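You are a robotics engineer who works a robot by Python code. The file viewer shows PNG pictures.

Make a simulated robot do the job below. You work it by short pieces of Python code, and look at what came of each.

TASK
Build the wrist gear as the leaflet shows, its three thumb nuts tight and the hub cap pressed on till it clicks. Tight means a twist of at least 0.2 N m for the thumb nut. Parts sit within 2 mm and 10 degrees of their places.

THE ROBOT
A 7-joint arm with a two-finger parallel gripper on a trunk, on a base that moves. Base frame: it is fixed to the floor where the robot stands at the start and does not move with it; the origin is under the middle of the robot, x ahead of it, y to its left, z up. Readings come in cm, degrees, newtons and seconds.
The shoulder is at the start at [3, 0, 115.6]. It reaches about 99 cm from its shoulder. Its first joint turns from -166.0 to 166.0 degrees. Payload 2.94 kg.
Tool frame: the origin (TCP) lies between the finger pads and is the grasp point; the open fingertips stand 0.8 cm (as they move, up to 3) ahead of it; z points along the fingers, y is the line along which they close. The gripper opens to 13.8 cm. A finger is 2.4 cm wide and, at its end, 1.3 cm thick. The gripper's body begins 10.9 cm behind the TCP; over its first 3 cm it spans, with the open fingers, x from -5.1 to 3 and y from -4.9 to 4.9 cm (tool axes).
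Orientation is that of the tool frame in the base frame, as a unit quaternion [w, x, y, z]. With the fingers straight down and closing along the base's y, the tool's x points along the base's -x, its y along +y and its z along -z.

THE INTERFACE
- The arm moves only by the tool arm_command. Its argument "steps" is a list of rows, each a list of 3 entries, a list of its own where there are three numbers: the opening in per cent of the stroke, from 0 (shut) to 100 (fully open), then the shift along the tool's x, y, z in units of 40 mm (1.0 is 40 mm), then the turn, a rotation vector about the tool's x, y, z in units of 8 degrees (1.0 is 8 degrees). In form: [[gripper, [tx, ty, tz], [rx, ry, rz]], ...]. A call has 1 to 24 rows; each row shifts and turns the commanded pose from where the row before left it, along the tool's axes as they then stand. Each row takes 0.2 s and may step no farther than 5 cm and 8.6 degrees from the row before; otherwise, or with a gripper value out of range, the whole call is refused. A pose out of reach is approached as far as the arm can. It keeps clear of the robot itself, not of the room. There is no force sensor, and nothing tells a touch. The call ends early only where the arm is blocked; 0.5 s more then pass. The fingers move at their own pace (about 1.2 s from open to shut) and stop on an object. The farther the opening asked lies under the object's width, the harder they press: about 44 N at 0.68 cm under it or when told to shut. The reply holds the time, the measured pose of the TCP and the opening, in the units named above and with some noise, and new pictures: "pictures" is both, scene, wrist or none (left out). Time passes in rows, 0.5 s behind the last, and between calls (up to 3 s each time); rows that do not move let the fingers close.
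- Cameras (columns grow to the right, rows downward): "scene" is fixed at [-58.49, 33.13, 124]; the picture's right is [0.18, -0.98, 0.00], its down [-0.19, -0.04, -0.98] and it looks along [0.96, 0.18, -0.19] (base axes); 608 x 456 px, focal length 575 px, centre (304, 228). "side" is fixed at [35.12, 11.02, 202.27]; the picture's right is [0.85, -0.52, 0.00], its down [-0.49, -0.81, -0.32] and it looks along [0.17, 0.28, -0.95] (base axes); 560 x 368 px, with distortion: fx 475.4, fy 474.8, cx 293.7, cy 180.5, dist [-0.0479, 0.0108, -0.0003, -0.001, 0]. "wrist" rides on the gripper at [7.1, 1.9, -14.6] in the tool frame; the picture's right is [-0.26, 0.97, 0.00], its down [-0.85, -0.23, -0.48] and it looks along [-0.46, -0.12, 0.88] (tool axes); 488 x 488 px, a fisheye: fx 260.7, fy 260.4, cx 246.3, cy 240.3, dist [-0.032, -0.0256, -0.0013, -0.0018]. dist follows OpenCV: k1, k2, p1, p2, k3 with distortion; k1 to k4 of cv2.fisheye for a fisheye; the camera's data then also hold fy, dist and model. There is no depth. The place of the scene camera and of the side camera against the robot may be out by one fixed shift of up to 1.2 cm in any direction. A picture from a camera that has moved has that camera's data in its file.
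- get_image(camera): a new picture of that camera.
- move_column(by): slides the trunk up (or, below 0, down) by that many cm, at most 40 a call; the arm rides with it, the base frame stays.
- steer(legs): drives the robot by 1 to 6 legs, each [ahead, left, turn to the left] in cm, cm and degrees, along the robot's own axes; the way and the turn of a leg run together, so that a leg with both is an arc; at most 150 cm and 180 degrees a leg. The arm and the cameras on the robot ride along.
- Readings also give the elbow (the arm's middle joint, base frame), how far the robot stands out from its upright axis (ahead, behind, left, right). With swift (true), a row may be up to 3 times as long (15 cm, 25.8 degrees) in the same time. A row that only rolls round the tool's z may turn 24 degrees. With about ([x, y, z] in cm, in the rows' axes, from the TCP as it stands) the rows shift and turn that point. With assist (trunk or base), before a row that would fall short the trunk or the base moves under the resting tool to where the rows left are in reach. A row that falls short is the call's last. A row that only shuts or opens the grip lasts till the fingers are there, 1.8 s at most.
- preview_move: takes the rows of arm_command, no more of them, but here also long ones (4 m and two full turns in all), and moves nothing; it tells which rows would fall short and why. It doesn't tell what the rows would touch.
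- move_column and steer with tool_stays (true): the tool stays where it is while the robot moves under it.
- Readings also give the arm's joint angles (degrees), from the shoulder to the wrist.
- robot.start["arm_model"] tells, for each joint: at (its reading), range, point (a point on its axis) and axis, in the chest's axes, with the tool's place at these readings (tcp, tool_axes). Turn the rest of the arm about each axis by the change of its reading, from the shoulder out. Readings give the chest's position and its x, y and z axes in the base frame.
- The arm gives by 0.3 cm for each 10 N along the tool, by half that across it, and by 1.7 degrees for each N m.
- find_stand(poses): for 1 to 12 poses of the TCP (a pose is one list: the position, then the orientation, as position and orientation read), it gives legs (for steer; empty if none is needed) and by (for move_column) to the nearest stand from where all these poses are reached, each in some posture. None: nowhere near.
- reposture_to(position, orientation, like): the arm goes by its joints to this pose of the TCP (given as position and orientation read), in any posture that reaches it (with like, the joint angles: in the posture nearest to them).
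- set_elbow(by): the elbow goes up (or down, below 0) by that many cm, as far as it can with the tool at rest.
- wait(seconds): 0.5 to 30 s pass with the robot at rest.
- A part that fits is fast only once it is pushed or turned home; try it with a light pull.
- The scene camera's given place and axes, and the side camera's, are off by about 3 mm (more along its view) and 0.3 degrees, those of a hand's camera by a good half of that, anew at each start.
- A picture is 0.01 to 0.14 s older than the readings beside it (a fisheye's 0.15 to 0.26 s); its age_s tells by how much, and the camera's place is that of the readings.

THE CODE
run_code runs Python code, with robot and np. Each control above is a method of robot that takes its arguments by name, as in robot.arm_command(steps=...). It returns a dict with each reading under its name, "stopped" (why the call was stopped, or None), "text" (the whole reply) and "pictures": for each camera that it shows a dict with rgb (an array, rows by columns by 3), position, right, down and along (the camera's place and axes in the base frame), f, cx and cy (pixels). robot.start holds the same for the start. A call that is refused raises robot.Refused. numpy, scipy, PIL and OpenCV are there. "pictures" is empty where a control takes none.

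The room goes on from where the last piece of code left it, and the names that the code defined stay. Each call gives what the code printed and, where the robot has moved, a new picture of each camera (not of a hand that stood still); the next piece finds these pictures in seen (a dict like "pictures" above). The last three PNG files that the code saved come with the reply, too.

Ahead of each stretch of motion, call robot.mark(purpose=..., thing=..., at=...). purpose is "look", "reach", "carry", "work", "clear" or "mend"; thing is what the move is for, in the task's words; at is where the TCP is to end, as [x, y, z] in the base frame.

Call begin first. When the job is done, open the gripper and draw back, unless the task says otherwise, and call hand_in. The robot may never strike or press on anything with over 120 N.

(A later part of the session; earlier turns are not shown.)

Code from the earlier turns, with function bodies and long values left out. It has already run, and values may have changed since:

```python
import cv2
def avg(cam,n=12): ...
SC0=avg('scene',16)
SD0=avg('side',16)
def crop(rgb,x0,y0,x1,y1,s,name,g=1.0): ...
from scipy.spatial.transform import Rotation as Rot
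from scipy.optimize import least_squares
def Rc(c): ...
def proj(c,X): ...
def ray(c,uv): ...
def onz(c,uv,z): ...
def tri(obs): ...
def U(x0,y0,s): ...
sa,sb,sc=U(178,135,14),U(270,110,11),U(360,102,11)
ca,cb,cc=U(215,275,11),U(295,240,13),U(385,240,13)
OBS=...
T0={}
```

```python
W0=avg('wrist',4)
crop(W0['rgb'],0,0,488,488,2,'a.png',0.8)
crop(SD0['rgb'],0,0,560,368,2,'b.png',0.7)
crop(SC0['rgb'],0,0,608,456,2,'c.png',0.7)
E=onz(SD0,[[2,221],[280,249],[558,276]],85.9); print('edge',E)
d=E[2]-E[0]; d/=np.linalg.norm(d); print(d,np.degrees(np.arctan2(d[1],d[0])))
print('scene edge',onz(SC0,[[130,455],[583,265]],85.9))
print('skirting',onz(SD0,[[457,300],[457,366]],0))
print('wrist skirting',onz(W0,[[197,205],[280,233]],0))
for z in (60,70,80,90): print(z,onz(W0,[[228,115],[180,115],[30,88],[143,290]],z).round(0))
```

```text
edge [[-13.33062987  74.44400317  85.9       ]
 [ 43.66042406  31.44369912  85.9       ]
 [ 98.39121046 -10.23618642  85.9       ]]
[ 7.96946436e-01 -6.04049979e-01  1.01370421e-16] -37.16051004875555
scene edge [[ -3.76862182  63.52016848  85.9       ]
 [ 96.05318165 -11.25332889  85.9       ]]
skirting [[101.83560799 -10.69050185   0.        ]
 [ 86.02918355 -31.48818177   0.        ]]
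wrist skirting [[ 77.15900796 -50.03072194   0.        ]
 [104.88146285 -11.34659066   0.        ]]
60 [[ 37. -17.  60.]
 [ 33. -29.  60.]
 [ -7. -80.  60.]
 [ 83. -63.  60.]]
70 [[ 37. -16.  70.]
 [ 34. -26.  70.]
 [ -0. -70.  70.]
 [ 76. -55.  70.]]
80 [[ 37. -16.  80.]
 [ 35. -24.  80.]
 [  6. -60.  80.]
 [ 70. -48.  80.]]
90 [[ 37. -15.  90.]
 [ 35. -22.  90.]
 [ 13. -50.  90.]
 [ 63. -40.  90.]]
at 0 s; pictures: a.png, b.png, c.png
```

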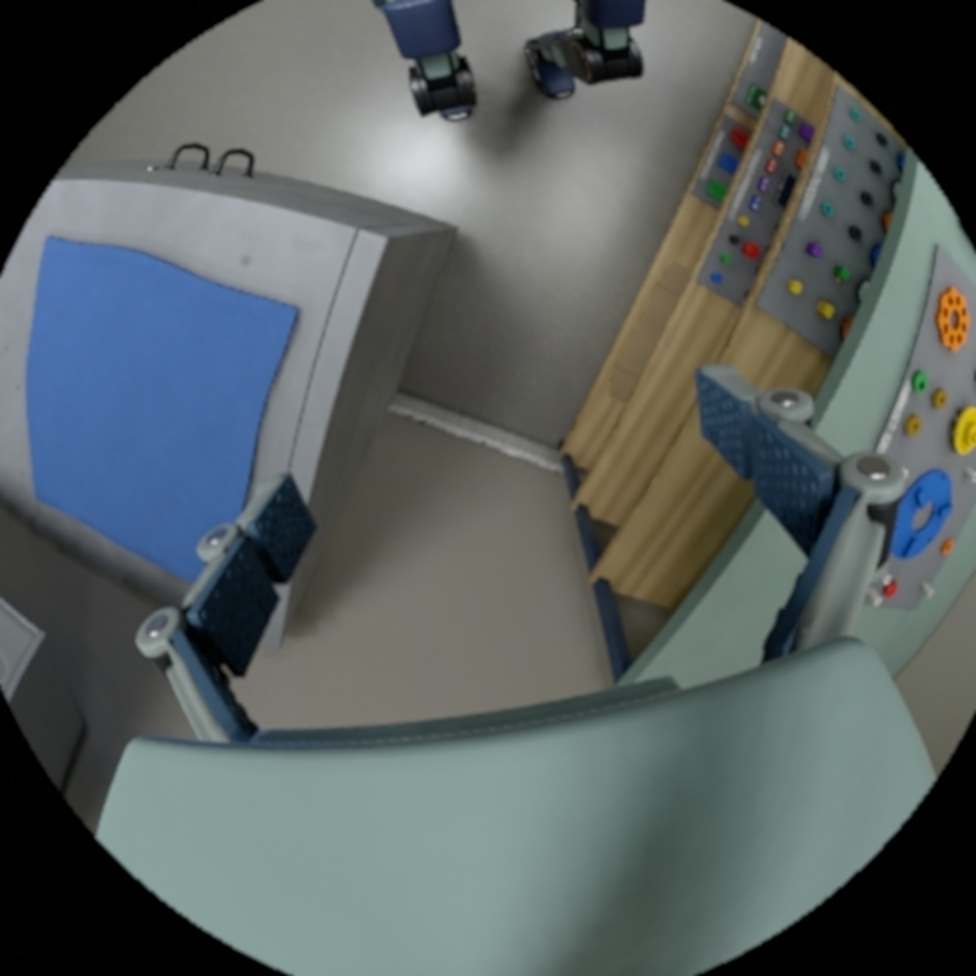

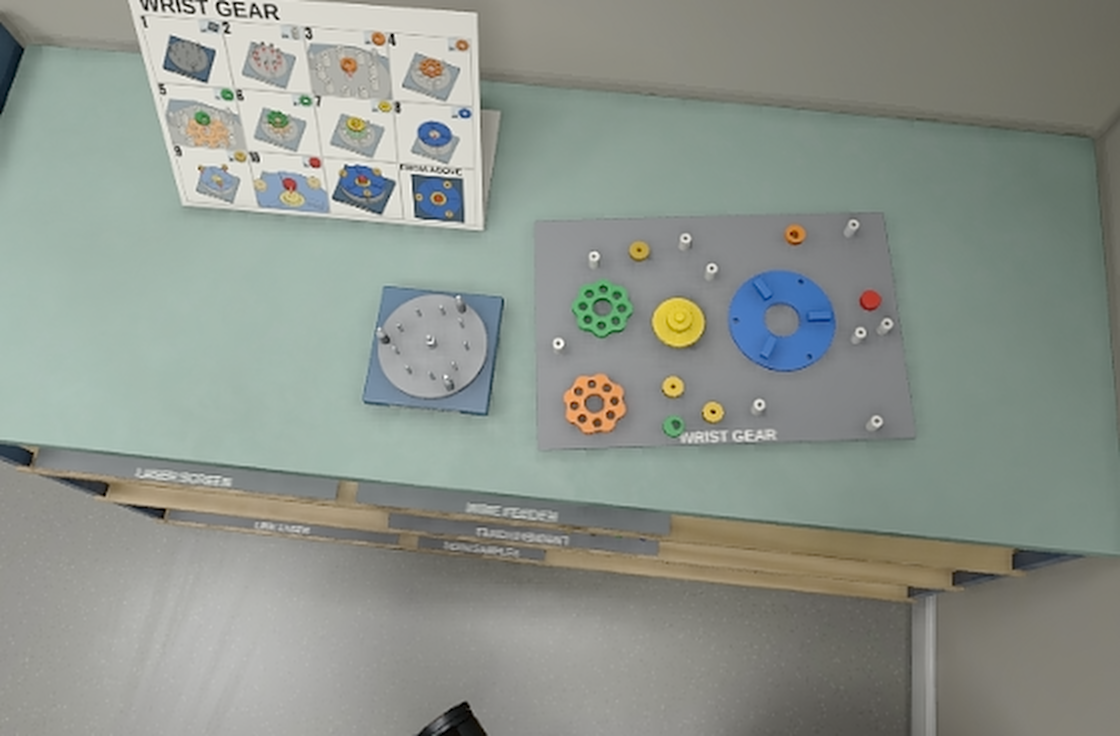

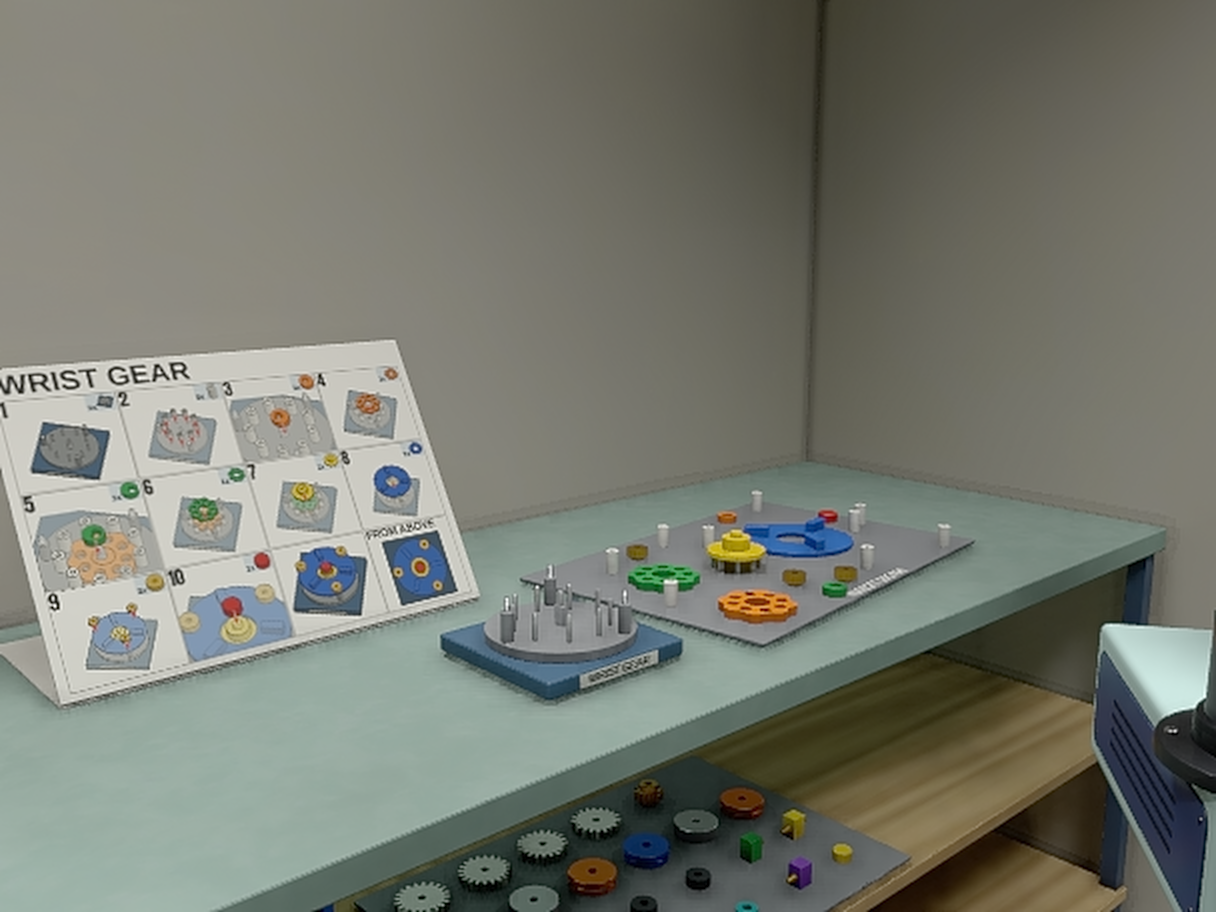

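```python
ang=np.radians(-37.16); uT=np.array([np.cos(ang),np.sin(ang),0]); nT=np.array([-uT[1],uT[0],0])
def tb(X): X=np.atleast_2d(X); return np.c_[X@uT,X@nT,X[:,2]].round(1)
print('cab bottom corner',onz(W0,[[228,114.5]],0),tb(onz(W0,[[228,114.5]],0)))
print('cab bottom wall',onz(W0,[[197,200]],0),tb(onz(W0,[[197,200]],0)))
for z in (70,75,80,85,90): print(z,tb(onz(W0,[[193,118],[140,300],[30,89]],z)))
print('table leg',tb(onz(W0,[[282,228]],0)),tb(onz(SD0,[[457,300]],0)))
print('edge',tb(E))
for k in T0: print(k,tb(T0[k]))
def quat_down(yaw,tilt=0):
    # yaw: direction (deg) of tool x in the base frame ; tilt about tool y
    a=np.radians(yaw); x=np.array([np.cos(a),np.sin(a),0]); z=np.array([0,0,-1.]); y=np.cross(z,x)
    R=np.c_[x,y,z]@Rot.from_rotvec([0,np.radians(tilt),0]).as_matrix()
    q=Rot.from_matrix(R).as_quat(); return [q[3],q[0],q[1],q[2]]
for sel in (['R5','R6','R9','shaft'],['R6','R9','shaft','oe'],['R1','R4','shaft']):
    poses=[list(T0[k][:2])+[91]+quat_down(232) for k in sel]
    r=robot.find_stand(poses=[[float(x) for x in p] for p in poses]); print(sel,r['text'])
```

```text
cab bottom corner [[ 36.52069873 -21.06770407   0.        ]] [[41.8  5.3  0. ]]
cab bottom wall [[ 7.44958305e+01 -4.90976748e+01  1.42108547e-14]] [[89.   5.9  0. ]]
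70 [[ 42.8   2.5  70. ]
 [ 99.    1.5  70. ]
 [ 42.5 -56.1  70. ]]
75 [[ 42.3   3.4  75. ]
 [ 93.6   2.5  75. ]
 [ 42.1 -50.1  75. ]]
80 [[ 41.9   4.3  80. ]
 [ 88.3   3.4  80. ]
 [ 41.7 -44.1  80. ]]
85 [[ 41.4   5.2  85. ]
 [ 83.    4.4  85. ]
 [ 41.2 -38.1  85. ]]
90 [[ 41.    6.1  90. ]
 [ 77.6   5.4  90. ]
 [ 40.8 -32.1  90. ]]
table leg [[87.2 54.  -0. ]] [[87.6 53.   0. ]]
edge [[-55.6  51.3  85.9]
 [ 15.8  51.4  85.9]
 [ 84.6  51.3  85.9]]
R1 [[17.1 82.9 88.8]]
R2 [[28.9 86.7 88.8]]
R3 [[32.6 82.7 88.8]]
R4 [[13.8 70.4 88.8]]
R5 [[51.1 91.  88.8]]
R6 [[55.5 77.2 88.8]]
R7 [[52.1 75.6 88.8]]
R8 [[39.6 64.7 88.8]]
R9 [[54.2 64.  88.7]]
N1 [[22.9 84.9 87.7]]
N2 [[28.8 66.4 87.6]]
N3 [[34.  63.5 87.6]]
gd [[18.8 76.5 87.2]]
od [[19.1 63.4 87.2]]
hubtop [[28.7 74.8 90.5]]
oe [[43.7 89.6 87.3]]
ge [[29.2 61.5 87.1]]
cap [[53.8 81.  87.3]]
cover [[42.3 77.3 86.8]]
shaft [[-2.2 68.7 91.6]]
stA [[-8.3 68.8 92.3]]
stB [[ 0.9 74.  92.3]]
stC [[ 0.8 63.4 92.3]]
cornerFL [[-10.   61.   87.2]]
cornerFR [[ 5.8 61.  87. ]]
cornerBL [[-10.1  76.6  87.2]]
matFR [[60.  63.  86.1]]
['R5', 'R6', 'R9', 'shaft'] legs: None
by: None
['R6', 'R9', 'shaft', 'oe'] legs: None
by: None
['R1', 'R4', 'shaft'] legs: [[22.5, 7.5, 0.0]]
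by: 0.0
at 0 s; pictures: scene, wrist, side
```

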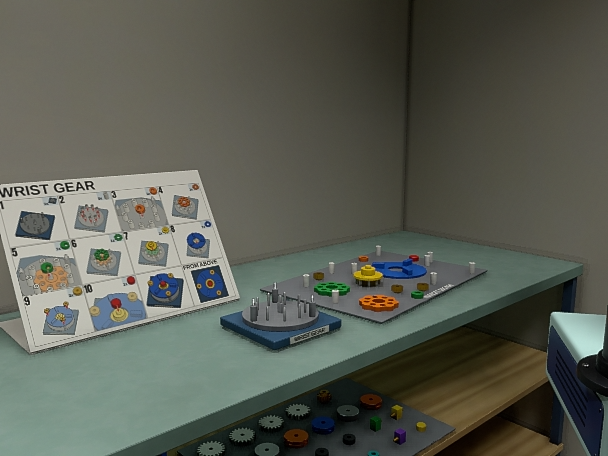

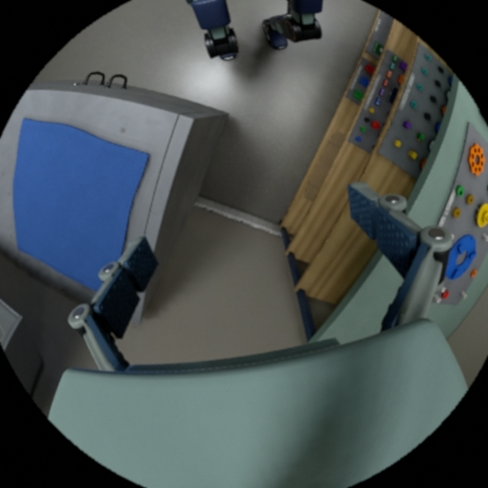

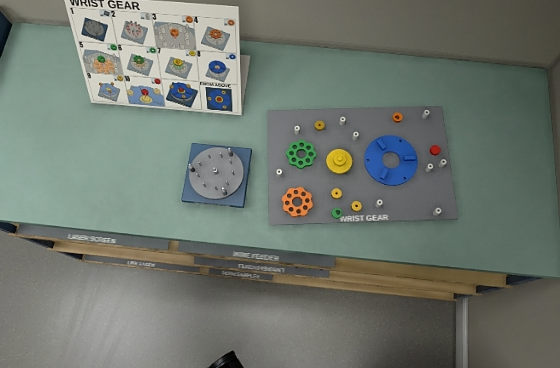

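```python
crop(W0['rgb'],400,90,488,330,6,'a.png',0.8)
crop(W0['rgb'],170,0,340,130,7,'b.png',0.8)
L=[robot.get_image(camera='wrist') for i in range(5)]
print(L[0].keys())
for r in L: print(r['pictures']['wrist']['position'],r['pictures']['wrist']['along'],r['pictures']['wrist']['age_s'])
print(tb(onz(W0,[[309,341],[360,278],[418,178],[455,85]],85.9)))
print(onz(W0,[[228,57],[279,47]],1))
for z in (90,95,100): print(onz(SC0,[[551,314],[607,318]],z))
```

```text
dict_keys(['stopped', 'text', 'taken', 'pictures'])
[ 37.77 -12.47 127.43] [ 0.46   -0.1242 -0.8792] 0.26
[ 37.77 -12.47 127.43] [ 0.46   -0.1242 -0.8792] 0.26
[ 37.77 -12.47 127.43] [ 0.46   -0.1242 -0.8792] 0.26
[ 37.77 -12.47 127.43] [ 0.46   -0.1242 -0.8792] 0.26
[ 37.77 -12.47 127.43] [ 0.46   -0.1242 -0.8792] 0.26
[[79.6 47.1 85.9]
 [57.9 47.5 85.9]
 [33.2 47.1 85.9]
 [ 7.  48.4 85.9]]
[[  7.50125845 -13.06574046   1.        ]
 [  7.81573926  11.6800795    1.        ]]
[[42.91798553  8.40969592 90.        ]
 [42.54415464 -0.50106703 90.        ]]
[[28.00504648 12.04503475 95.        ]
 [27.68619072  4.44467812 95.        ]]
[[ 13.09210743  15.68037359 100.        ]
 [ 12.8282268    9.39042327 100.        ]]
at 0 s; pictures: a.png, b.png
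```

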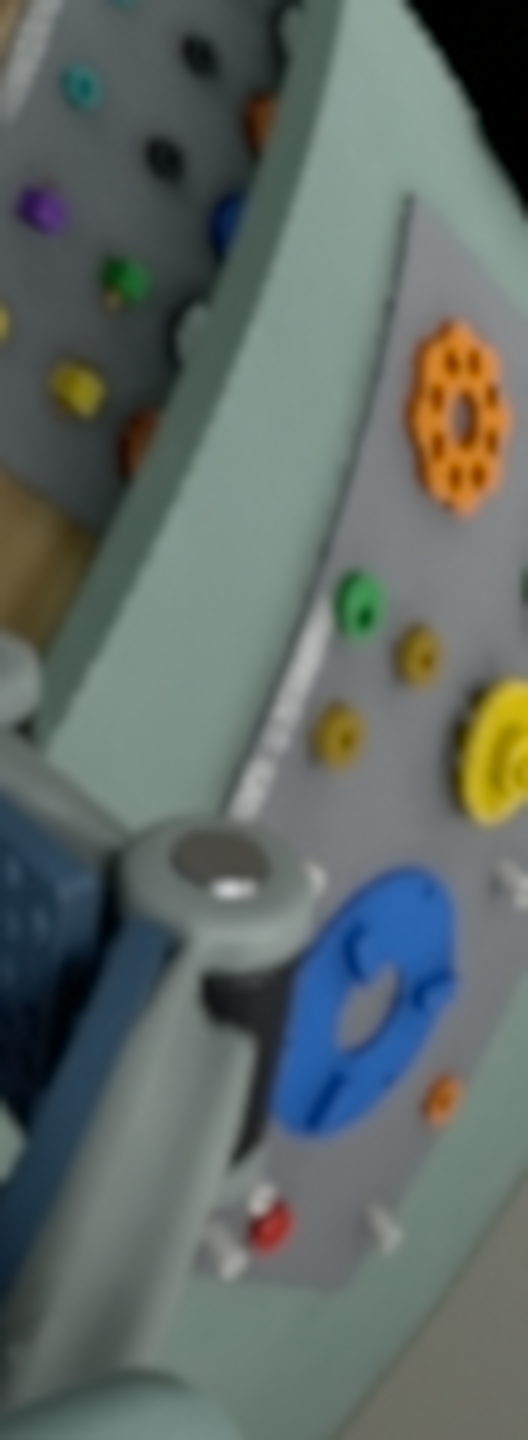

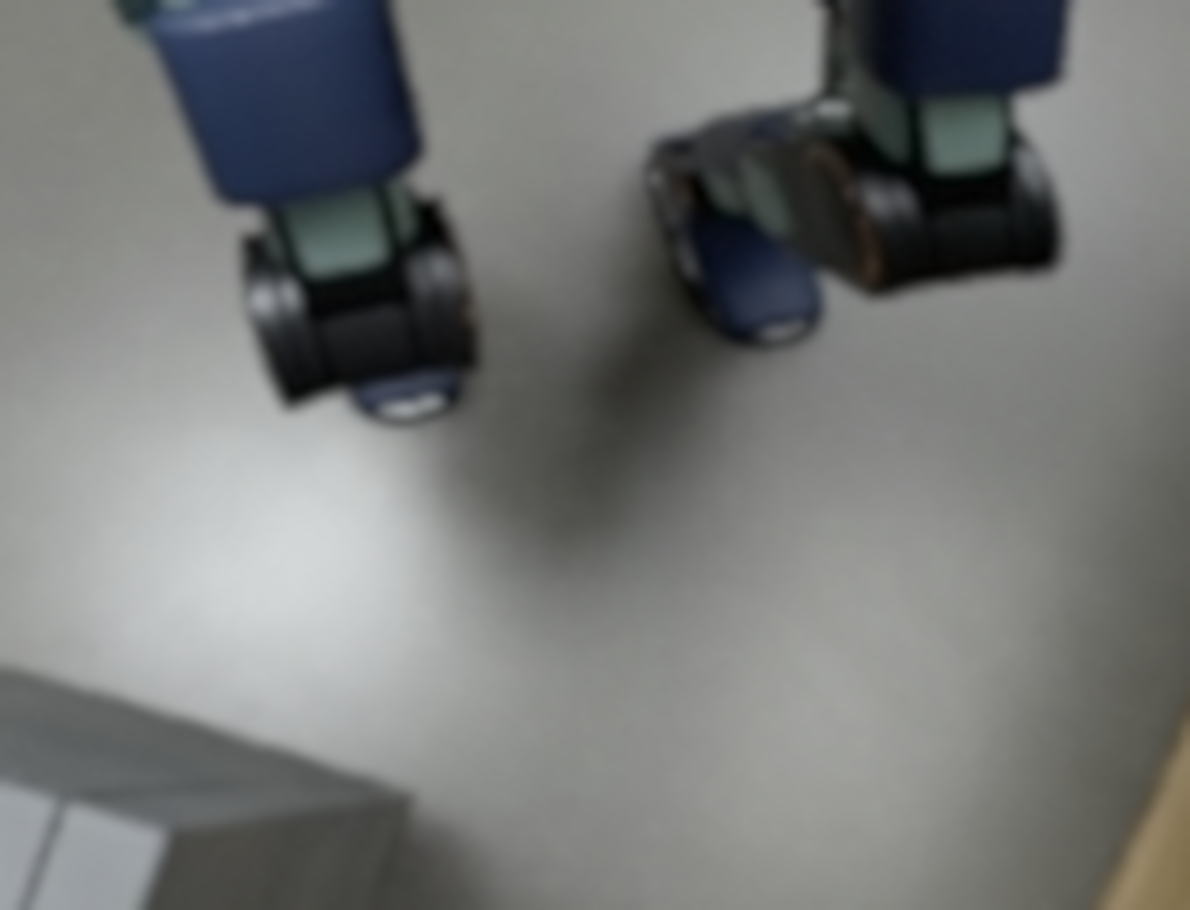

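```python
wa=U(400,90,6)
print(tb(onz(W0,[wa(45,750),wa(200,400),wa(345,0)],85.9)))
for k,p in {'od':wa(464,417),'ge':wa(362,605),'N2':wa(422,657),'N3':wa(342,737),'cover':wa(368,1008),'cap':wa(274,1226),'oe':wa(444,1101)}.items():
    print(k,(proj(W0,T0[k])[0]-p).round(1),(onz(W0,p,T0[k][2])[0]-T0[k]).round(2))
```

```text
[[40.9 49.3 85.9]
 [27.2 48.5 85.9]
 [ 7.6 49.5 85.9]]
od [1.8 4.2] [-1.08 -0.88  0.  ]
ge [2.  4.5] [-1.22 -0.89  0.  ]
N2 [2.  4.2] [-1.26 -1.08  0.  ]
N3 [1.9 4.3] [-1.28 -0.94  0.  ]
cover [1.4 3.4] [-1.46 -1.08  0.  ]
cap [0.6 3.8] [-1.87 -0.87  0.  ]
oe [0.6 3.4] [-1.72 -1.07  0.  ]
at 0 s; pictures: none, as the robot has not moved
```

```python
robot.mark(purpose='reach',thing='first roller',at=[52.5,47.0,90.5])
r=robot.steer(legs=[[0,0,17],[23.5,0,0]])
print(r['text'])
```

```text
time_s: 2.6
position: [69.51, 7.3, 112.89]
orientation: [-0.001, -0.155, 0.988, 0.0]
gripper_width: 13.79
joint angles: [6.5, 11.9, -14.3, 100.5, 3.1, 68.2, -21.6]
elbow: [35.74, 9.42, 149.79]
trunk travel left (down, up): [-37.6, 7.8]
robot x, y, heading: [22.15, 7.12, 17.7]
stands out: [50.1, 28.3, 28.3, 28.3]
chest position: [22.51, 7.16, 115.51]
chest axes: [[0.9519, 0.3065, -0.0016], [-0.3065, 0.9519, 0.0], [0.0015, 0.0005, 1.0]]
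at 3 s; pictures: scene, wrist, side
```

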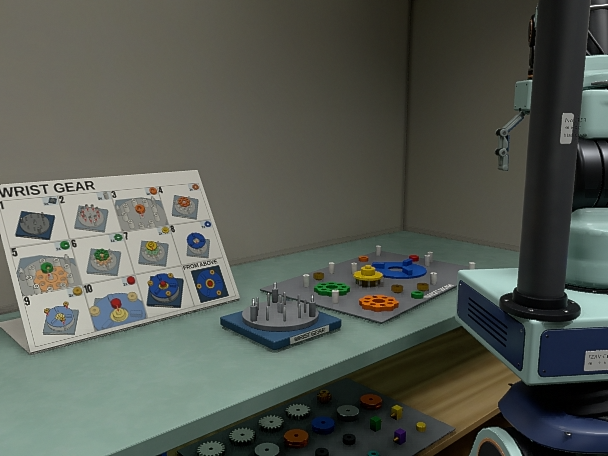

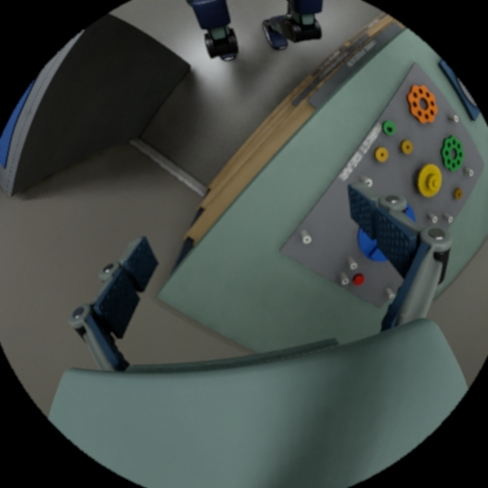

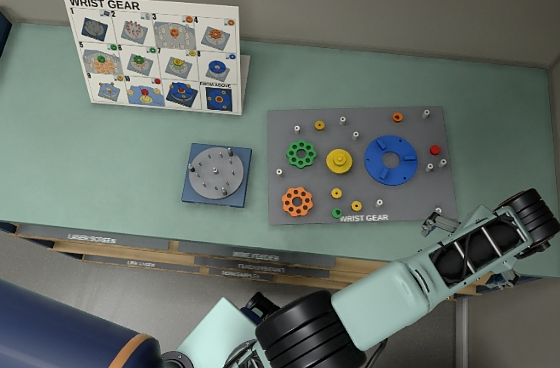

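```python
from scipy.spatial.transform import Slerp
def q2R(q): return Rot.from_quat([q[1],q[2],q[3],q[0]]).as_matrix()
def Rdown(yaw,tilt=0):
    a=np.radians(yaw); x=np.array([np.cos(a),np.sin(a),0]); z=np.array([0,0,-1.]); y=np.cross(z,x)
    return np.c_[x,y,z]@Rot.from_rotvec([0,np.radians(tilt),0]).as_matrix()
def yaw_of(R): return np.degrees(np.arctan2(R[1,1],R[0,1]))%360+90
S={'p':np.array(r['position'],float),'R':Rdown(197.85),'g':100.0,'last':r}
LOG=[]; VIEWS={}
def pct(w): return float(np.clip(w/13.8*100,0,100))
def plan(wps,v=3.6,w=6.5,rad=2.0,ease=True,start=None):
    """wps: list of (p,R,grip%) ; rounded corners, eased ends. returns list of (p,R,g)"""
    st=start or S
    P=[st['p']]+[np.asarray(a[0],float) for a in wps]; Rs=[st['R']]+[a[1] for a in wps]; G=[st['g']]+[a[2] for a in wps]
    vs=[a[3] if len(a)>3 else v for a in wps]
    T=[0]
    for i in range(len(wps)):
        rv=Rot.from_matrix(Rs[i].T@Rs[i+1]).magnitude()
        T.append(T[-1]+max(np.linalg.norm(P[i+1]-P[i])/vs[i],np.degrees(rv)/w,1e-3))
    T=np.array(T); P=np.array(P); sl=Slerp(T,Rot.from_matrix(np.array(Rs)))
    k=(1.6 if ease else 0.0) if T[-1]>1.0 else 0.0
    n=max(1,int(np.ceil(T[-1]+k-1e-6))); tt=np.arange(1,n+1)*(T[-1]+k)/n
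    out=[]
    for t in tt:
        ts=np.clip(t-np.linspace(0,k,15),0,T[-1])   # moving average = rounded corners and eased ends
        p=np.array([np.interp(ts,T,P[:,j]).mean() for j in range(3)])
        out.append((p,sl(ts).mean().as_matrix(),float(np.interp(ts,T,G).mean())))
    return out
def rows_of(path,start=None):
    st=start or S
    p,R=st['p'],st['R']; rows=[]
    for (p1,R1,g) in path:
        d=R.T@(p1-p)/4.0; rv=np.degrees(Rot.from_matrix(R.T@R1).as_rotvec())/8.0
        rows.append([float(np.clip(g,0,100)),[float(x) for x in d],[float(x) for x in rv]]); p,R=p1,R1
    return rows
def run(path,pictures='none',quiet=False):
    for i in range(0,len(path),24):
        ch=path[i:i+24]
        r=robot.arm_command(steps=rows_of(ch),pictures=pictures)
        S['p'],S['R'],S['g']=ch[-1]; S['last']=r
        LOG.append((S['p'].copy(),S['R'].copy(),r))
        if r['stopped']:
            print('STOPPED',r['text']); raise RuntimeError('stopped')
    if not quiet: rep()
    return r
def rep():
    r=S['last']; e=np.array(r['position'])-S['p']; dr=np.degrees(Rot.from_matrix(q2R(r['orientation'])@S['R'].T).as_rotvec())
    print('t',r['time_s'],'cmd',S['p'].round(2),'err',e.round(2),'rot',dr.round(2),'w',r['gripper_width'],'J',r['joint angles'],'chest',r['chest position'])
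def go(*wps,**k):
    q=k.pop('quiet',False)
    return run(plan(list(wps),**k),quiet=q)
def prev(*wps,**k):
    rows=rows_of(plan(list(wps),**k)); print(len(rows)); print(robot.preview_move(steps=rows[:24])['text'])
def snap(name,n=3,cam='wrist'):
    d=avg(cam,n); d.pop('L'); d['cmd']=(S['p'].copy(),S['R'].copy()); d['read']=S['last']; VIEWS[name]=d; return d
W1=snap('w1')
print(np.degrees(Rot.from_matrix(q2R(r['orientation'])@S['R'].T).as_rotvec()))
crop(W1['rgb'],270,50,488,320,5,'a.png',0.8)
prev(([52.6,47.0,98],Rdown(240),pct(3.6)))
```

```text
[-0.01777639  0.11319451 -0.01792652]
15
every row is in reach
at 3 s; pictures: scene, wrist, side, a.png
```

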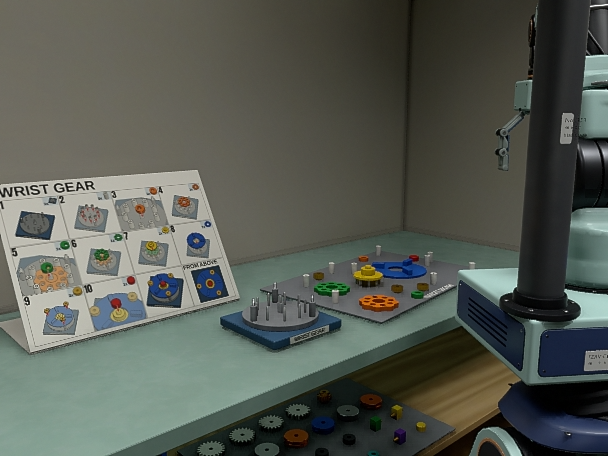

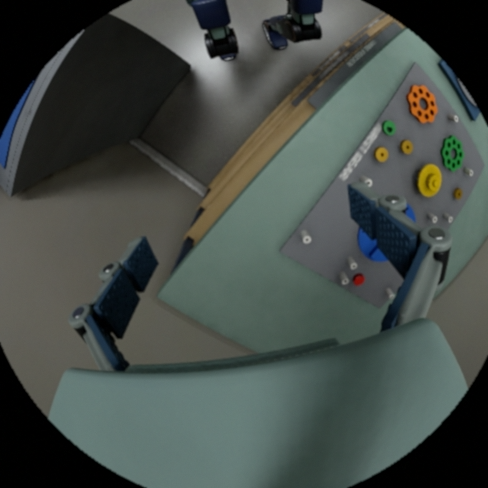

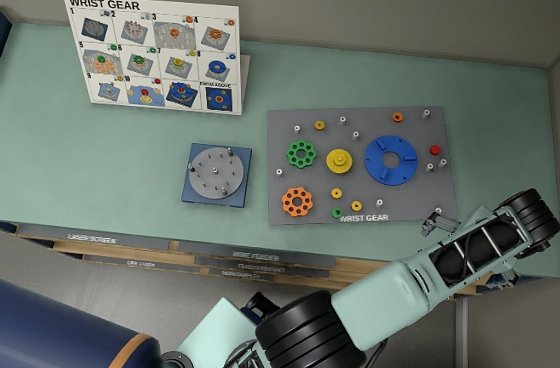

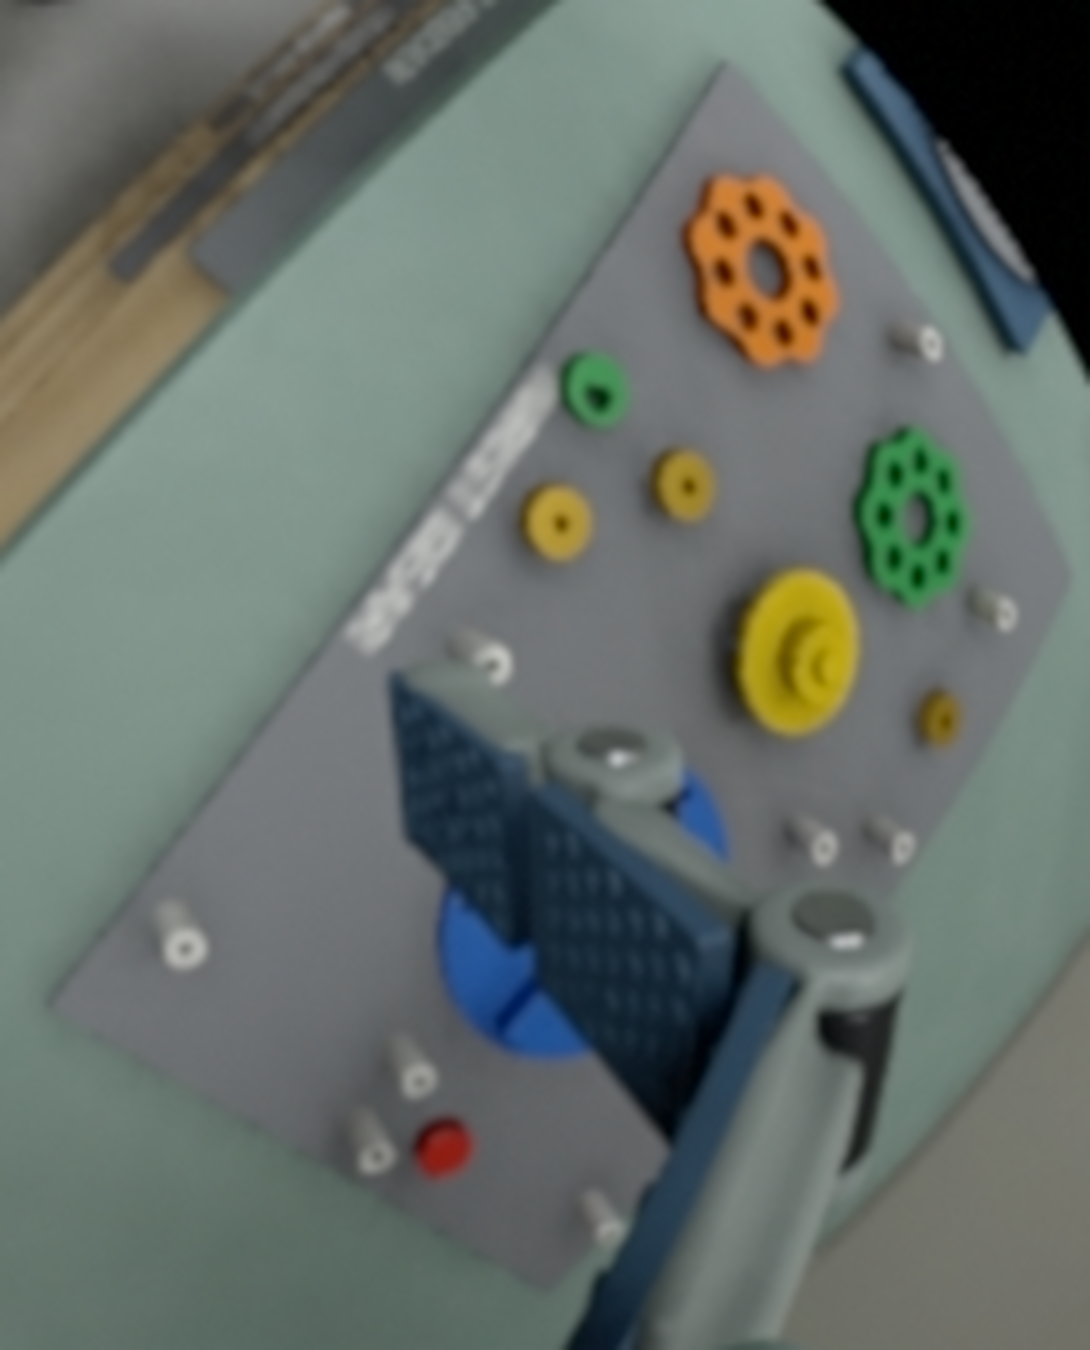

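```python
go(([52.6,47.0,97],Rdown(240),pct(3.4)))
W2=snap('w2'); SC2=snap('sc2',2,'scene')
crop(W2['rgb'],100,60,488,380,4,'a.png',0.8)
crop(SC2['rgb'],270,180,400,330,8,'b.png',0.8)
```

```text
t 6.0 cmd [52.6 47.  97. ] err [-0.    0.11  0.25] rot [-0.11  0.2   0.  ] w 3.4 J [-29.7, 28.3, 9.3, 104.9, -5.9, 47.5, -0.2] chest [22.39, 7.21, 115.71]
at 6 s; pictures: scene, wrist, side, a.png, b.png
```

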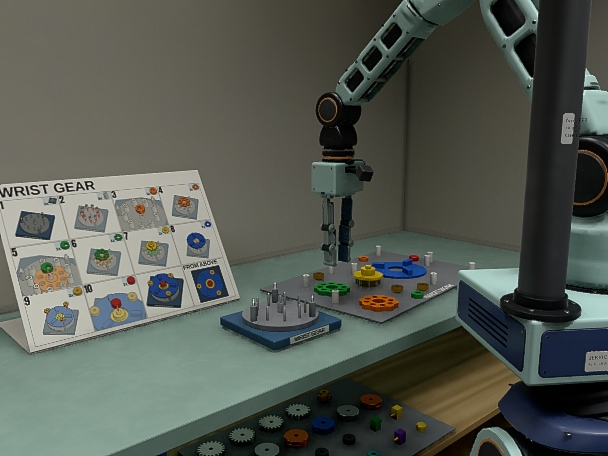

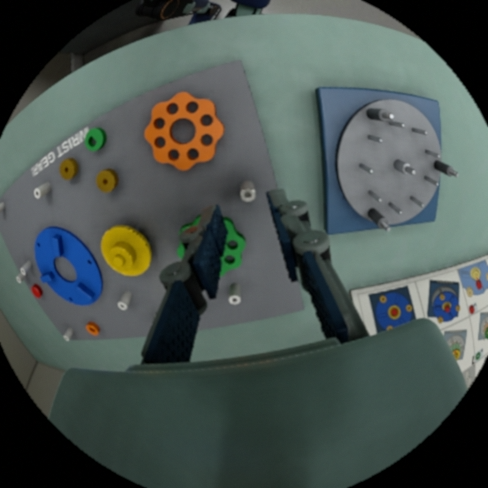

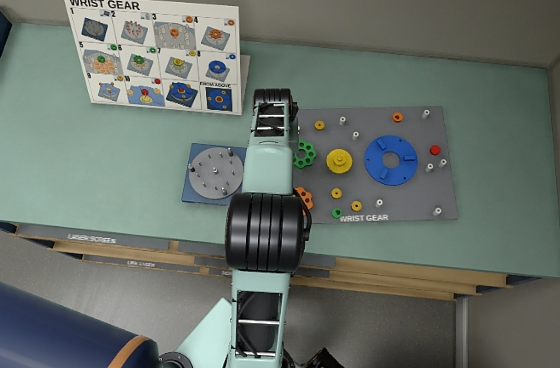

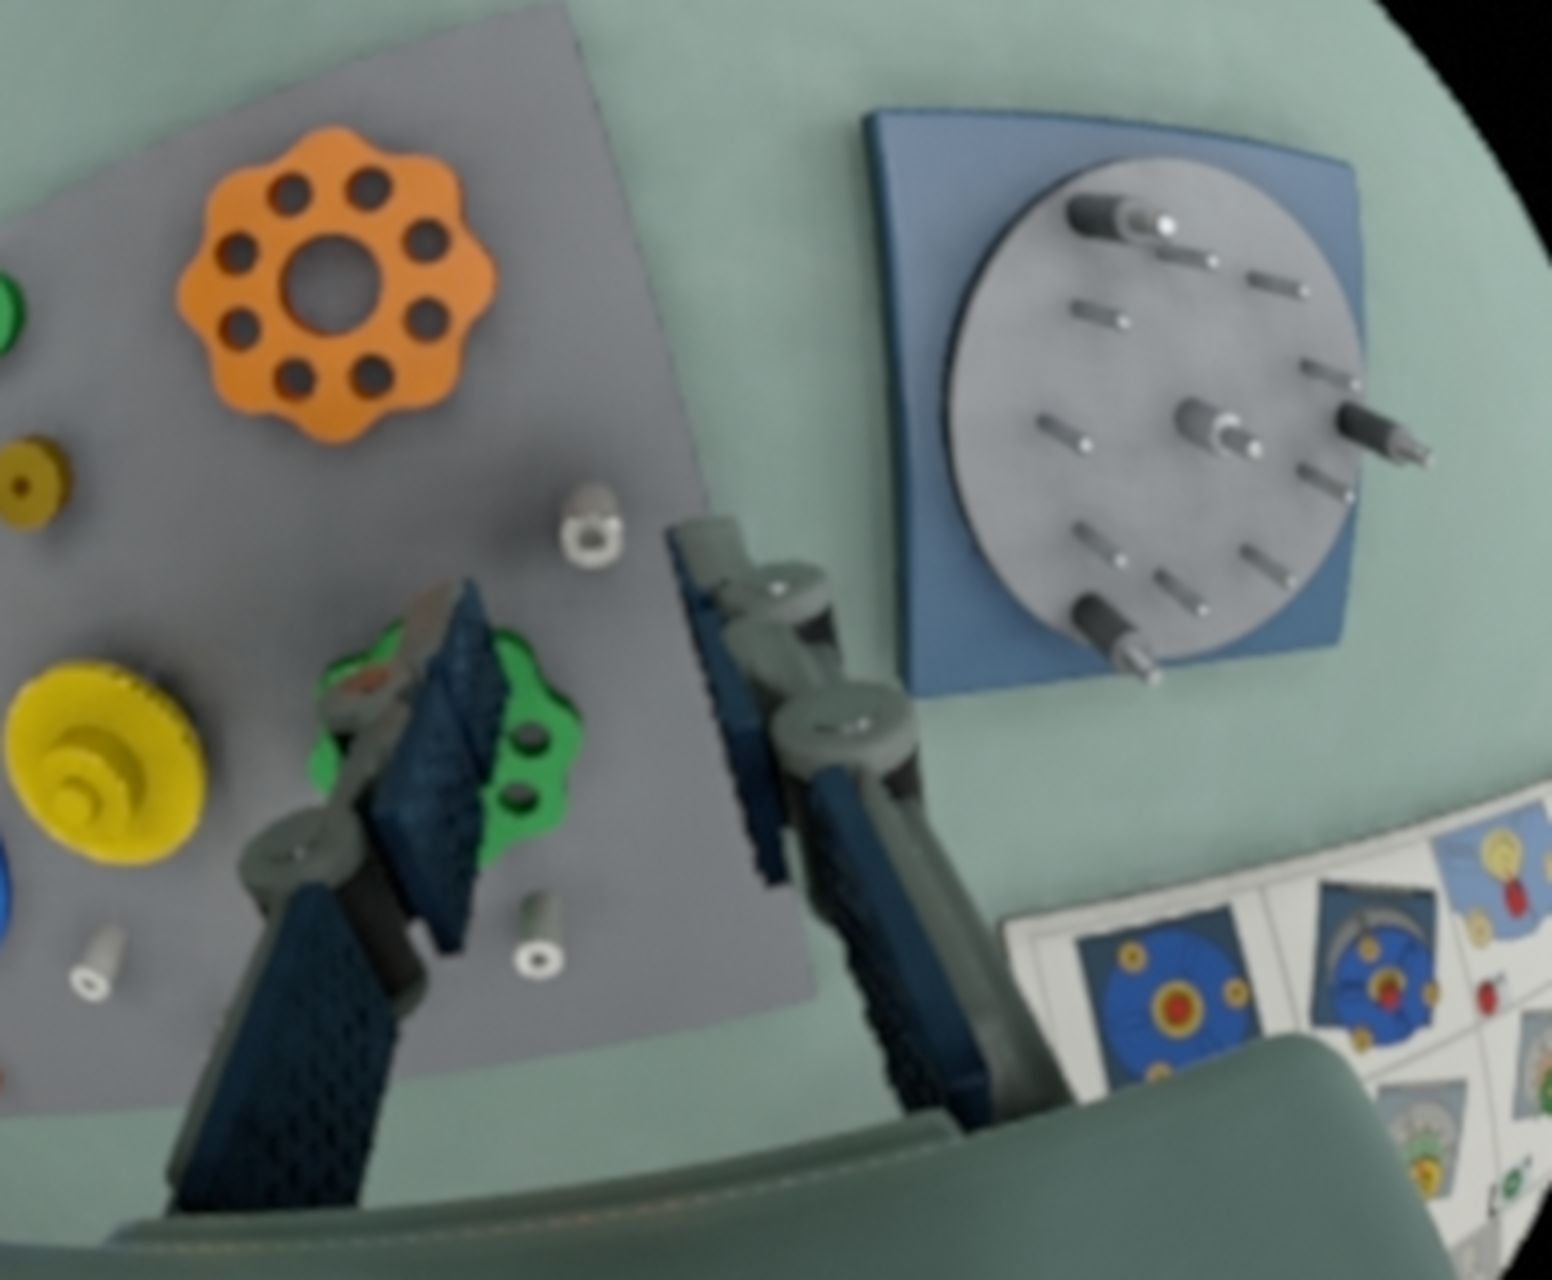

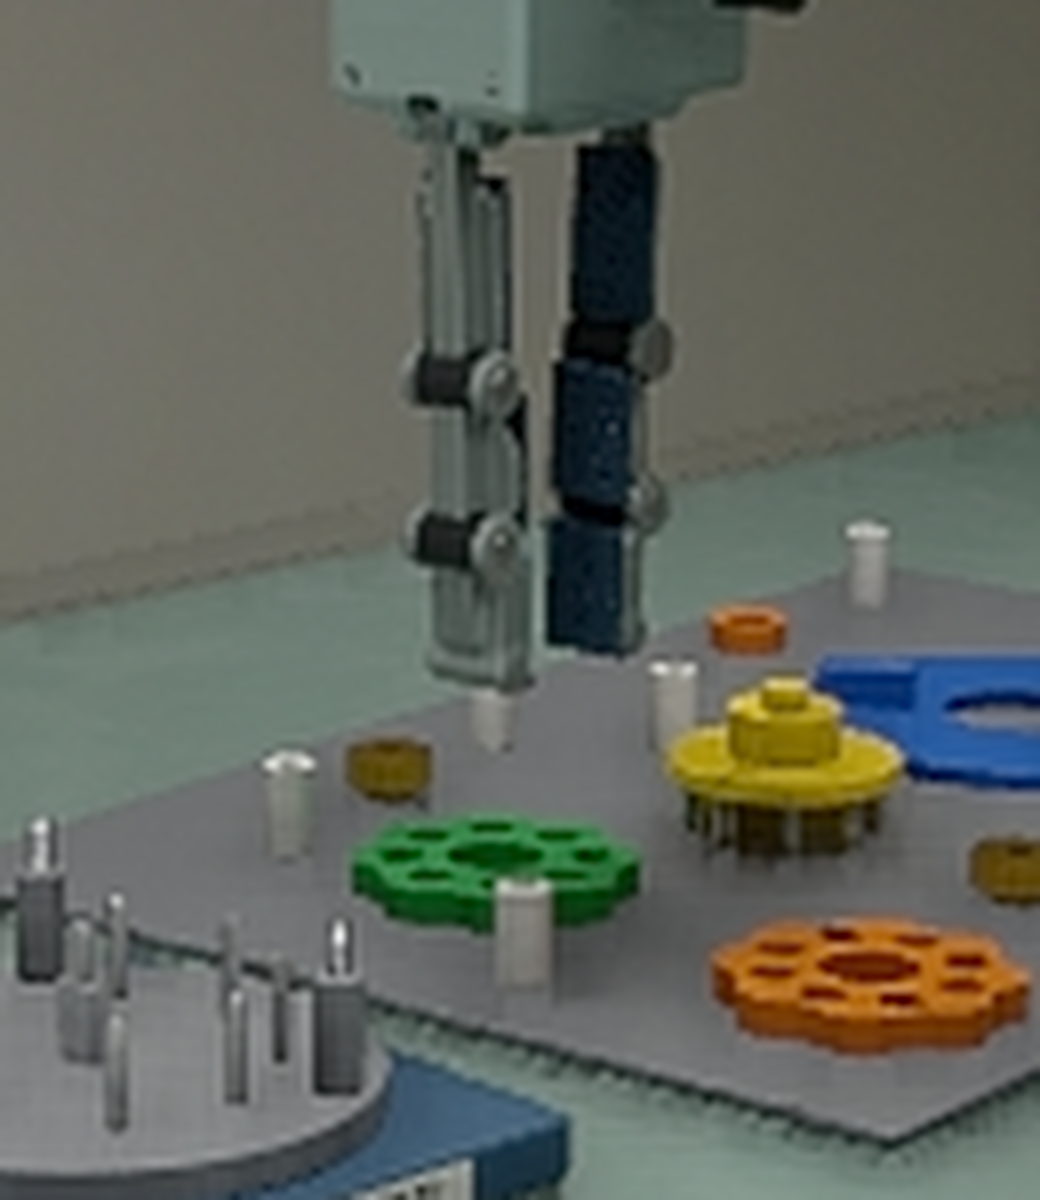

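```python
VIEWS['w0']=W0; VIEWS['sd']=SD0; VIEWS['sc']=SC0
W0['read']=robot.start
PT={}  # PT[(view,name)]=(uv,sigma)
for k,(a,b) in OBS.items():
    s=0.5 if k.startswith(('corner','mat','cover','st','shaft')) else 0.25
    PT[('sd',k)]=(a,s); PT[('sc',k)]=(b,s*1.3)
wb=U(100,60,4)
for k,p in {'R4':(592,538),'R1':(539,959),'R3':(90,984),'od':(332,284),'N2':(21,487),'hubtop':(72,800),'shaft':(1255,449),'stC':(1167,226),'stA':(1427,459),'stB':(1155,677),'cornerFR':(875,113),'cornerFL':(1353,165),'cornerBL':(1340,643)}.items(): PT[('w2',k)]=(wb(*p),0.7 if k.startswith(('corner','st','shaft')) else 0.3)
wc=U(270,50,5)
for k,p in {'R9':(185,948),'R7':(418,1079),'R6':(375,1155),'R8':(493,664),'R4':(932,343),'R1':(1005,613),'R3':(823,848),'R2':(903,846),'od':(768,268),'gd':(918,518),'N1':(944,721),'N2':(689,486),'N3':(561,523),'hubtop':(824,665),'cap':(446,1150),'ge':(598,390)}.items(): PT[('w1',k)]=(wc(*p),0.3)
for k,p in {'od':wa(464,417),'ge':wa(362,605),'N2':wa(422,657),'N3':wa(342,737),'cap':wa(274,1226),'oe':wa(444,1101)}.items(): PT[('w0',k)]=(p,0.5)
def pert(c,d):  # d: 3 shift (camera axes), 3 rot (deg, camera axes)
    c2=dict(c); M=Rc(c); c2['position']=c['position']+np.asarray(d[:3])@M
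    M2=Rot.from_rotvec(np.radians(d[3:6])).as_matrix().T@M
    u_,_,v_=np.linalg.svd(M2); M2=u_@v_
    c2['right'],c2['down'],c2['along']=M2; return c2
def BA(PT,init):
    vs=sorted({v for v,k in PT}); ws=[v for v in vs if v.startswith('w')]; ks=sorted({k for v,k in PT})
    def unpack(x):
        ext=x[:6]; sh=x[6:9]; cams={}; i=9
        for v in vs:
            d=x[i:i+6]; i+=6
            if v in ws: cams[v]=pert(VIEWS[v],ext+d)
            else:
                c=pert(VIEWS[v],d); c['position']=c['position']+sh; cams[v]=c
        return ext,sh,cams,dict(zip(ks,x[i:].reshape(-1,3)))
    def f(x):
        ext,sh,cams,X=unpack(x); res=[ext/np.array([.17,.17,.25,.17,.17,.17]),sh/0.7]
        for j,v in enumerate(vs):
            d=x[9+6*j:15+6*j]; res.append(d/(np.array([.05,.05,.05,.08,.08,.08]) if v in ws else np.array([.3,.3,.5,.3,.3,.3])))
        for v in vs:
            kk=[k for (vv,k) in PT if vv==v]
            res.append(((proj(cams[v],[X[k] for k in kk])-np.array([PT[(v,k)][0] for k in kk]))/np.array([PT[(v,k)][1] for k in kk])[:,None]).ravel())
        return np.concatenate(res)
    x0=np.r_[np.zeros(9+6*len(vs)),np.ravel([init[k] for k in ks])]
    s=least_squares(f,x0,loss='soft_l1',f_scale=2)
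    cov=np.linalg.inv(s.jac.T@s.jac); sd=np.sqrt(np.diag(cov))
    print('cost',2*s.cost,len(s.fun)-len(x0),'ext',s.x[:6].round(2),sd[:6].round(2),'sh',s.x[6:9].round(2))
    for j,v in enumerate(vs): print(v,s.x[9+6*j:15+6*j].round(2))
    return unpack(s.x)+(dict(zip(ks,sd[9+6*len(vs):].reshape(-1,3))),)
EXT,SH,CAMS,X1,SDV=BA(PT,T0)
for k in X1: print(k,X1[k].round(2),SDV[k].round(2),{v:(proj(CAMS[v],X1[k])[0]-PT[(v,kk)][0]).round(1).tolist() for v,kk in PT if kk==k})
```

```text
cost 138.35627829684222 97 ext [-0.58  0.21  0.23 -0.02  0.24  0.04] [0.25 0.18 0.27 0.14 0.12 0.13] sh [ 0.49 -0.6  -0.01]
sc [ 0.12 -0.    0.11 -0.26 -0.33  0.22]
sd [ 0.02 -0.02  0.01 -0.24 -0.21 -0.13]
w0 [ 0.02  0.09  0.01 -0.14  0.01  0.34]
w1 [-0.06 -0.46 -0.1   0.43  0.03 -0.24]
w2 [ 0.    0.05  0.1  -0.05  0.   -0.  ]
N1 [69.53 53.53 87.04] [0.33 0.26 0.33] {'sd': [0.1, 0.0], 'sc': [0.0, 0.1], 'w1': [0.2, 0.0]}
N2 [63.1  35.24 87.01] [0.28 0.23 0.32] {'sd': [0.0, -0.2], 'sc': [0.1, -0.1], 'w2': [0.1, 0.0], 'w1': [-0.2, -0.2], 'w0': [0.3, 0.6]}
N3 [65.59 29.84 86.92] [0.29 0.24 0.33] {'sd': [0.0, -0.2], 'sc': [-0.1, 0.0], 'w1': [-0.2, -0.3], 'w0': [0.3, 0.6]}
R1 [63.61 55.4  88.25] [0.3  0.26 0.32] {'sd': [-0.0, 0.1], 'sc': [-0.1, -0.1], 'w2': [-0.0, -0.1], 'w1': [0.0, 0.1]}
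R2 [75.33 51.37 88.19] [0.35 0.27 0.34] {'sd': [-0.1, 0.1], 'sc': [-0.1, -0.1], 'w1': [-0.1, 0.1]}
R3 [75.99 45.98 88.13] [0.34 0.26 0.33] {'sd': [0.1, -0.0], 'sc': [-0.1, 0.0], 'w2': [-0.0, -0.2], 'w1': [0.2, 0.1]}
R4 [53.37 47.37 88.32] [0.26 0.23 0.32] {'sd': [-0.1, -0.0], 'sc': [0.1, -0.1], 'w2': [0.0, 0.2], 'w1': [-0.4, -0.2]}
R5 [95.87 41.45 87.95] [0.46 0.29 0.37] {'sd': [0.1, 0.1], 'sc': [-0.2, -0.1]}
R6 [91.1  27.74 87.92] [0.42 0.27 0.36] {'sd': [0.1, 0.2], 'sc': [-0.1, 0.1], 'w1': [0.2, 0.1]}
R7 [87.37 28.55 88.  ] [0.4  0.27 0.36] {'sd': [-0.0, 0.0], 'sc': [0.0, 0.0], 'w1': [0.0, 0.1]}
R8 [70.79 27.42 88.06] [0.31 0.25 0.33] {'sd': [0.1, -0.2], 'sc': [-0.0, -0.1], 'w1': [-0.1, -0.2]}
R9 [82.15 18.01 87.94] [0.37 0.27 0.36] {'sd': [0.1, -0.2], 'sc': [-0.0, -0.1], 'w1': [-0.1, -0.2]}
cap [91.97 31.84 86.48] [0.43 0.28 0.36] {'sd': [-0.2, 0.1], 'sc': [-0.1, -0.0], 'w1': [-0.1, 0.3], 'w0': [-0.1, -0.4]}
cornerBL [37.99 66.65 86.9 ] [0.25 0.26 0.33] {'sd': [-0.0, -0.2], 'sc': [-0.1, -0.1], 'w2': [-0.2, -0.3]}
cornerFL [28.58 54.09 86.96] [0.23 0.23 0.32] {'sd': [-0.2, 0.1], 'sc': [0.0, -0.1], 'w2': [-0.2, 0.2]}
cornerFR [41.16 44.64 86.71] [0.23 0.22 0.33] {'sd': [-0.4, 0.5], 'sc': [0.0, -0.2], 'w2': [-0.2, 0.4]}
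cover [80.53 35.84 86.05] [0.4  0.28 0.39] {'sd': [-0.2, -0.3], 'sc': [0.6, 0.1]}
gd [61.14 49.23 86.65] [0.29 0.25 0.32] {'sd': [0.0, 0.1], 'sc': [-0.0, 0.0], 'w1': [0.1, 0.1]}
ge [60.5  31.   86.49] [0.28 0.23 0.32] {'sd': [0.1, -0.0], 'sc': [-0.1, 0.1], 'w1': [0.1, -0.2], 'w0': [0.1, 0.9]}
hubtop [68.12 41.88 89.74] [0.31 0.24 0.32] {'sd': [0.1, 0.3], 'sc': [0.4, 0.6], 'w2': [0.1, 0.2], 'w1': [0.8, 0.0]}
matFR [86.15 13.71 85.2 ] [0.43 0.29 0.41] {'sd': [-0.1, -0.2], 'sc': [0.3, 0.0]}
od [53.41 38.62 86.65] [0.25 0.22 0.32] {'sd': [-0.1, -0.1], 'sc': [0.1, 0.1], 'w2': [0.0, 0.0], 'w1': [0.0, -0.2], 'w0': [-0.1, 0.6]}
oe [89.05 44.85 86.51] [0.42 0.28 0.36] {'sd': [0.0, -0.0], 'sc': [0.0, -0.1], 'w0': [-0.3, -0.6]}
shaft [39.57 55.62 91.24] [0.24 0.24 0.31] {'sd': [-0.1, -0.3], 'sc': [0.3, 0.2], 'w2': [0.1, -0.0]}
stA [34.75 59.32 91.99] [0.24 0.24 0.31] {'sd': [-0.1, 0.2], 'sc': [0.1, 0.1], 'w2': [0.0, 0.2]}
stB [45.21 58.03 91.93] [0.25 0.25 0.32] {'sd': [-0.2, -0.0], 'sc': [-0.3, -0.3], 'w2': [-0.3, -0.2]}
stC [38.81 49.62 91.95] [0.23 0.22 0.31] {'sd': [-0.1, 0.1], 'sc': [-0.3, -0.2], 'w2': [-0.2, -0.0]}
at 6 s; pictures: none, as the robot has not moved
```

```python
def gray(c): return c['rgb'].astype(np.float32).mean(2)
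def shift(a,b,box):
    x0,y0,x1,y1=box; A=gray(a)[y0:y1,x0:x1]; B=gray(b)[y0:y1,x0:x1]
    M=np.eye(2,3,dtype=np.float32)
    try: _,M=cv2.findTransformECC(A,B,M,cv2.MOTION_TRANSLATION,(3,50,1e-6),None,3)
    except Exception as e: return None
    return M[:,2].round(3)
print('seen',shift(W2,seen['wrist'],(140,85,230,175)),seen['wrist']['position'],W2['position'])
for i in range(4):
    w=robot.get_image(camera='wrist')['pictures']['wrist']
    print(shift(W2,w,(140,85,230,175)),shift(W2,w,(335,95,440,225)),w['position'],w['along'],w['age_s'])
    S['last']=robot.wait(seconds=0.5); LOG.append((S['p'].copy(),S['R'].copy(),S['last'])); rep(); print(S['last']['chest axes'],S['last']['orientation'])
```

```text
seen [ 0.008 -0.003] [ 47.44  41.93 111.84] [ 47.44  41.93 111.84]
[ 0.013 -0.001] [ 0.001 -0.005] [ 47.44  41.93 111.84] [ 0.3351  0.3319 -0.8818] 0.245
t 6.5 cmd [52.6 47.  97. ] err [0.01 0.08 0.27] rot [0.04 0.16 0.  ] w 3.4 J [-29.6, 28.2, 9.3, 105.0, -5.8, 47.4, -0.3] chest [22.39, 7.21, 115.71]
[[0.9519, 0.3065, 0.0], [-0.3065, 0.9519, 0.0], [0.0, 0.0, 1.0]] [-0.001, -0.5, 0.866, 0.001]
[-1.708 -0.964] [-1.424 -1.227] [ 47.48  42.02 111.73] [ 0.3364  0.3335 -0.8807] 0.257
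t 7.0 cmd [52.6 47.  97. ] err [0.01 0.08 0.27] rot [0.04 0.16 0.  ] w 3.4 J [-29.6, 28.2, 9.3, 105.0, -5.8, 47.4, -0.3] chest [22.39, 7.21, 115.71]
[[0.9519, 0.3065, 0.0], [-0.3065, 0.9519, 0.0], [0.0, 0.0, 1.0]] [-0.001, -0.5, 0.866, 0.001]
[-1.609 -0.919] [-1.378 -1.299] [ 47.49  42.01 111.73] [ 0.3365  0.3334 -0.8807] 0.236
t 7.5 cmd [52.6 47.  97. ] err [0.01 0.08 0.27] rot [0.04 0.16 0.  ] w 3.4 J [-29.6, 28.2, 9.3, 105.0, -5.8, 47.4, -0.3] chest [22.39, 7.21, 115.71]
[[0.9519, 0.3065, 0.0], [-0.3065, 0.9519, 0.0], [0.0, 0.0, 1.0]] [-0.001, -0.5, 0.866, 0.001]
[-1.614 -0.936] [-1.375 -1.302] [ 47.49  42.01 111.73] [ 0.3365  0.3334 -0.8807] 0.248
t 8.0 cmd [52.6 47.  97. ] err [0.01 0.08 0.27] rot [0.04 0.16 0.  ] w 3.4 J [-29.6, 28.2, 9.3, 105.0, -5.8, 47.4, -0.3] chest [22.39, 7.21, 115.71]
[[0.9519, 0.3065, 0.0], [-0.3065, 0.9519, 0.0], [0.0, 0.0, 1.0]] [-0.001, -0.5, 0.866, 0.001]
at 8 s; pictures: scene, wrist, side
```

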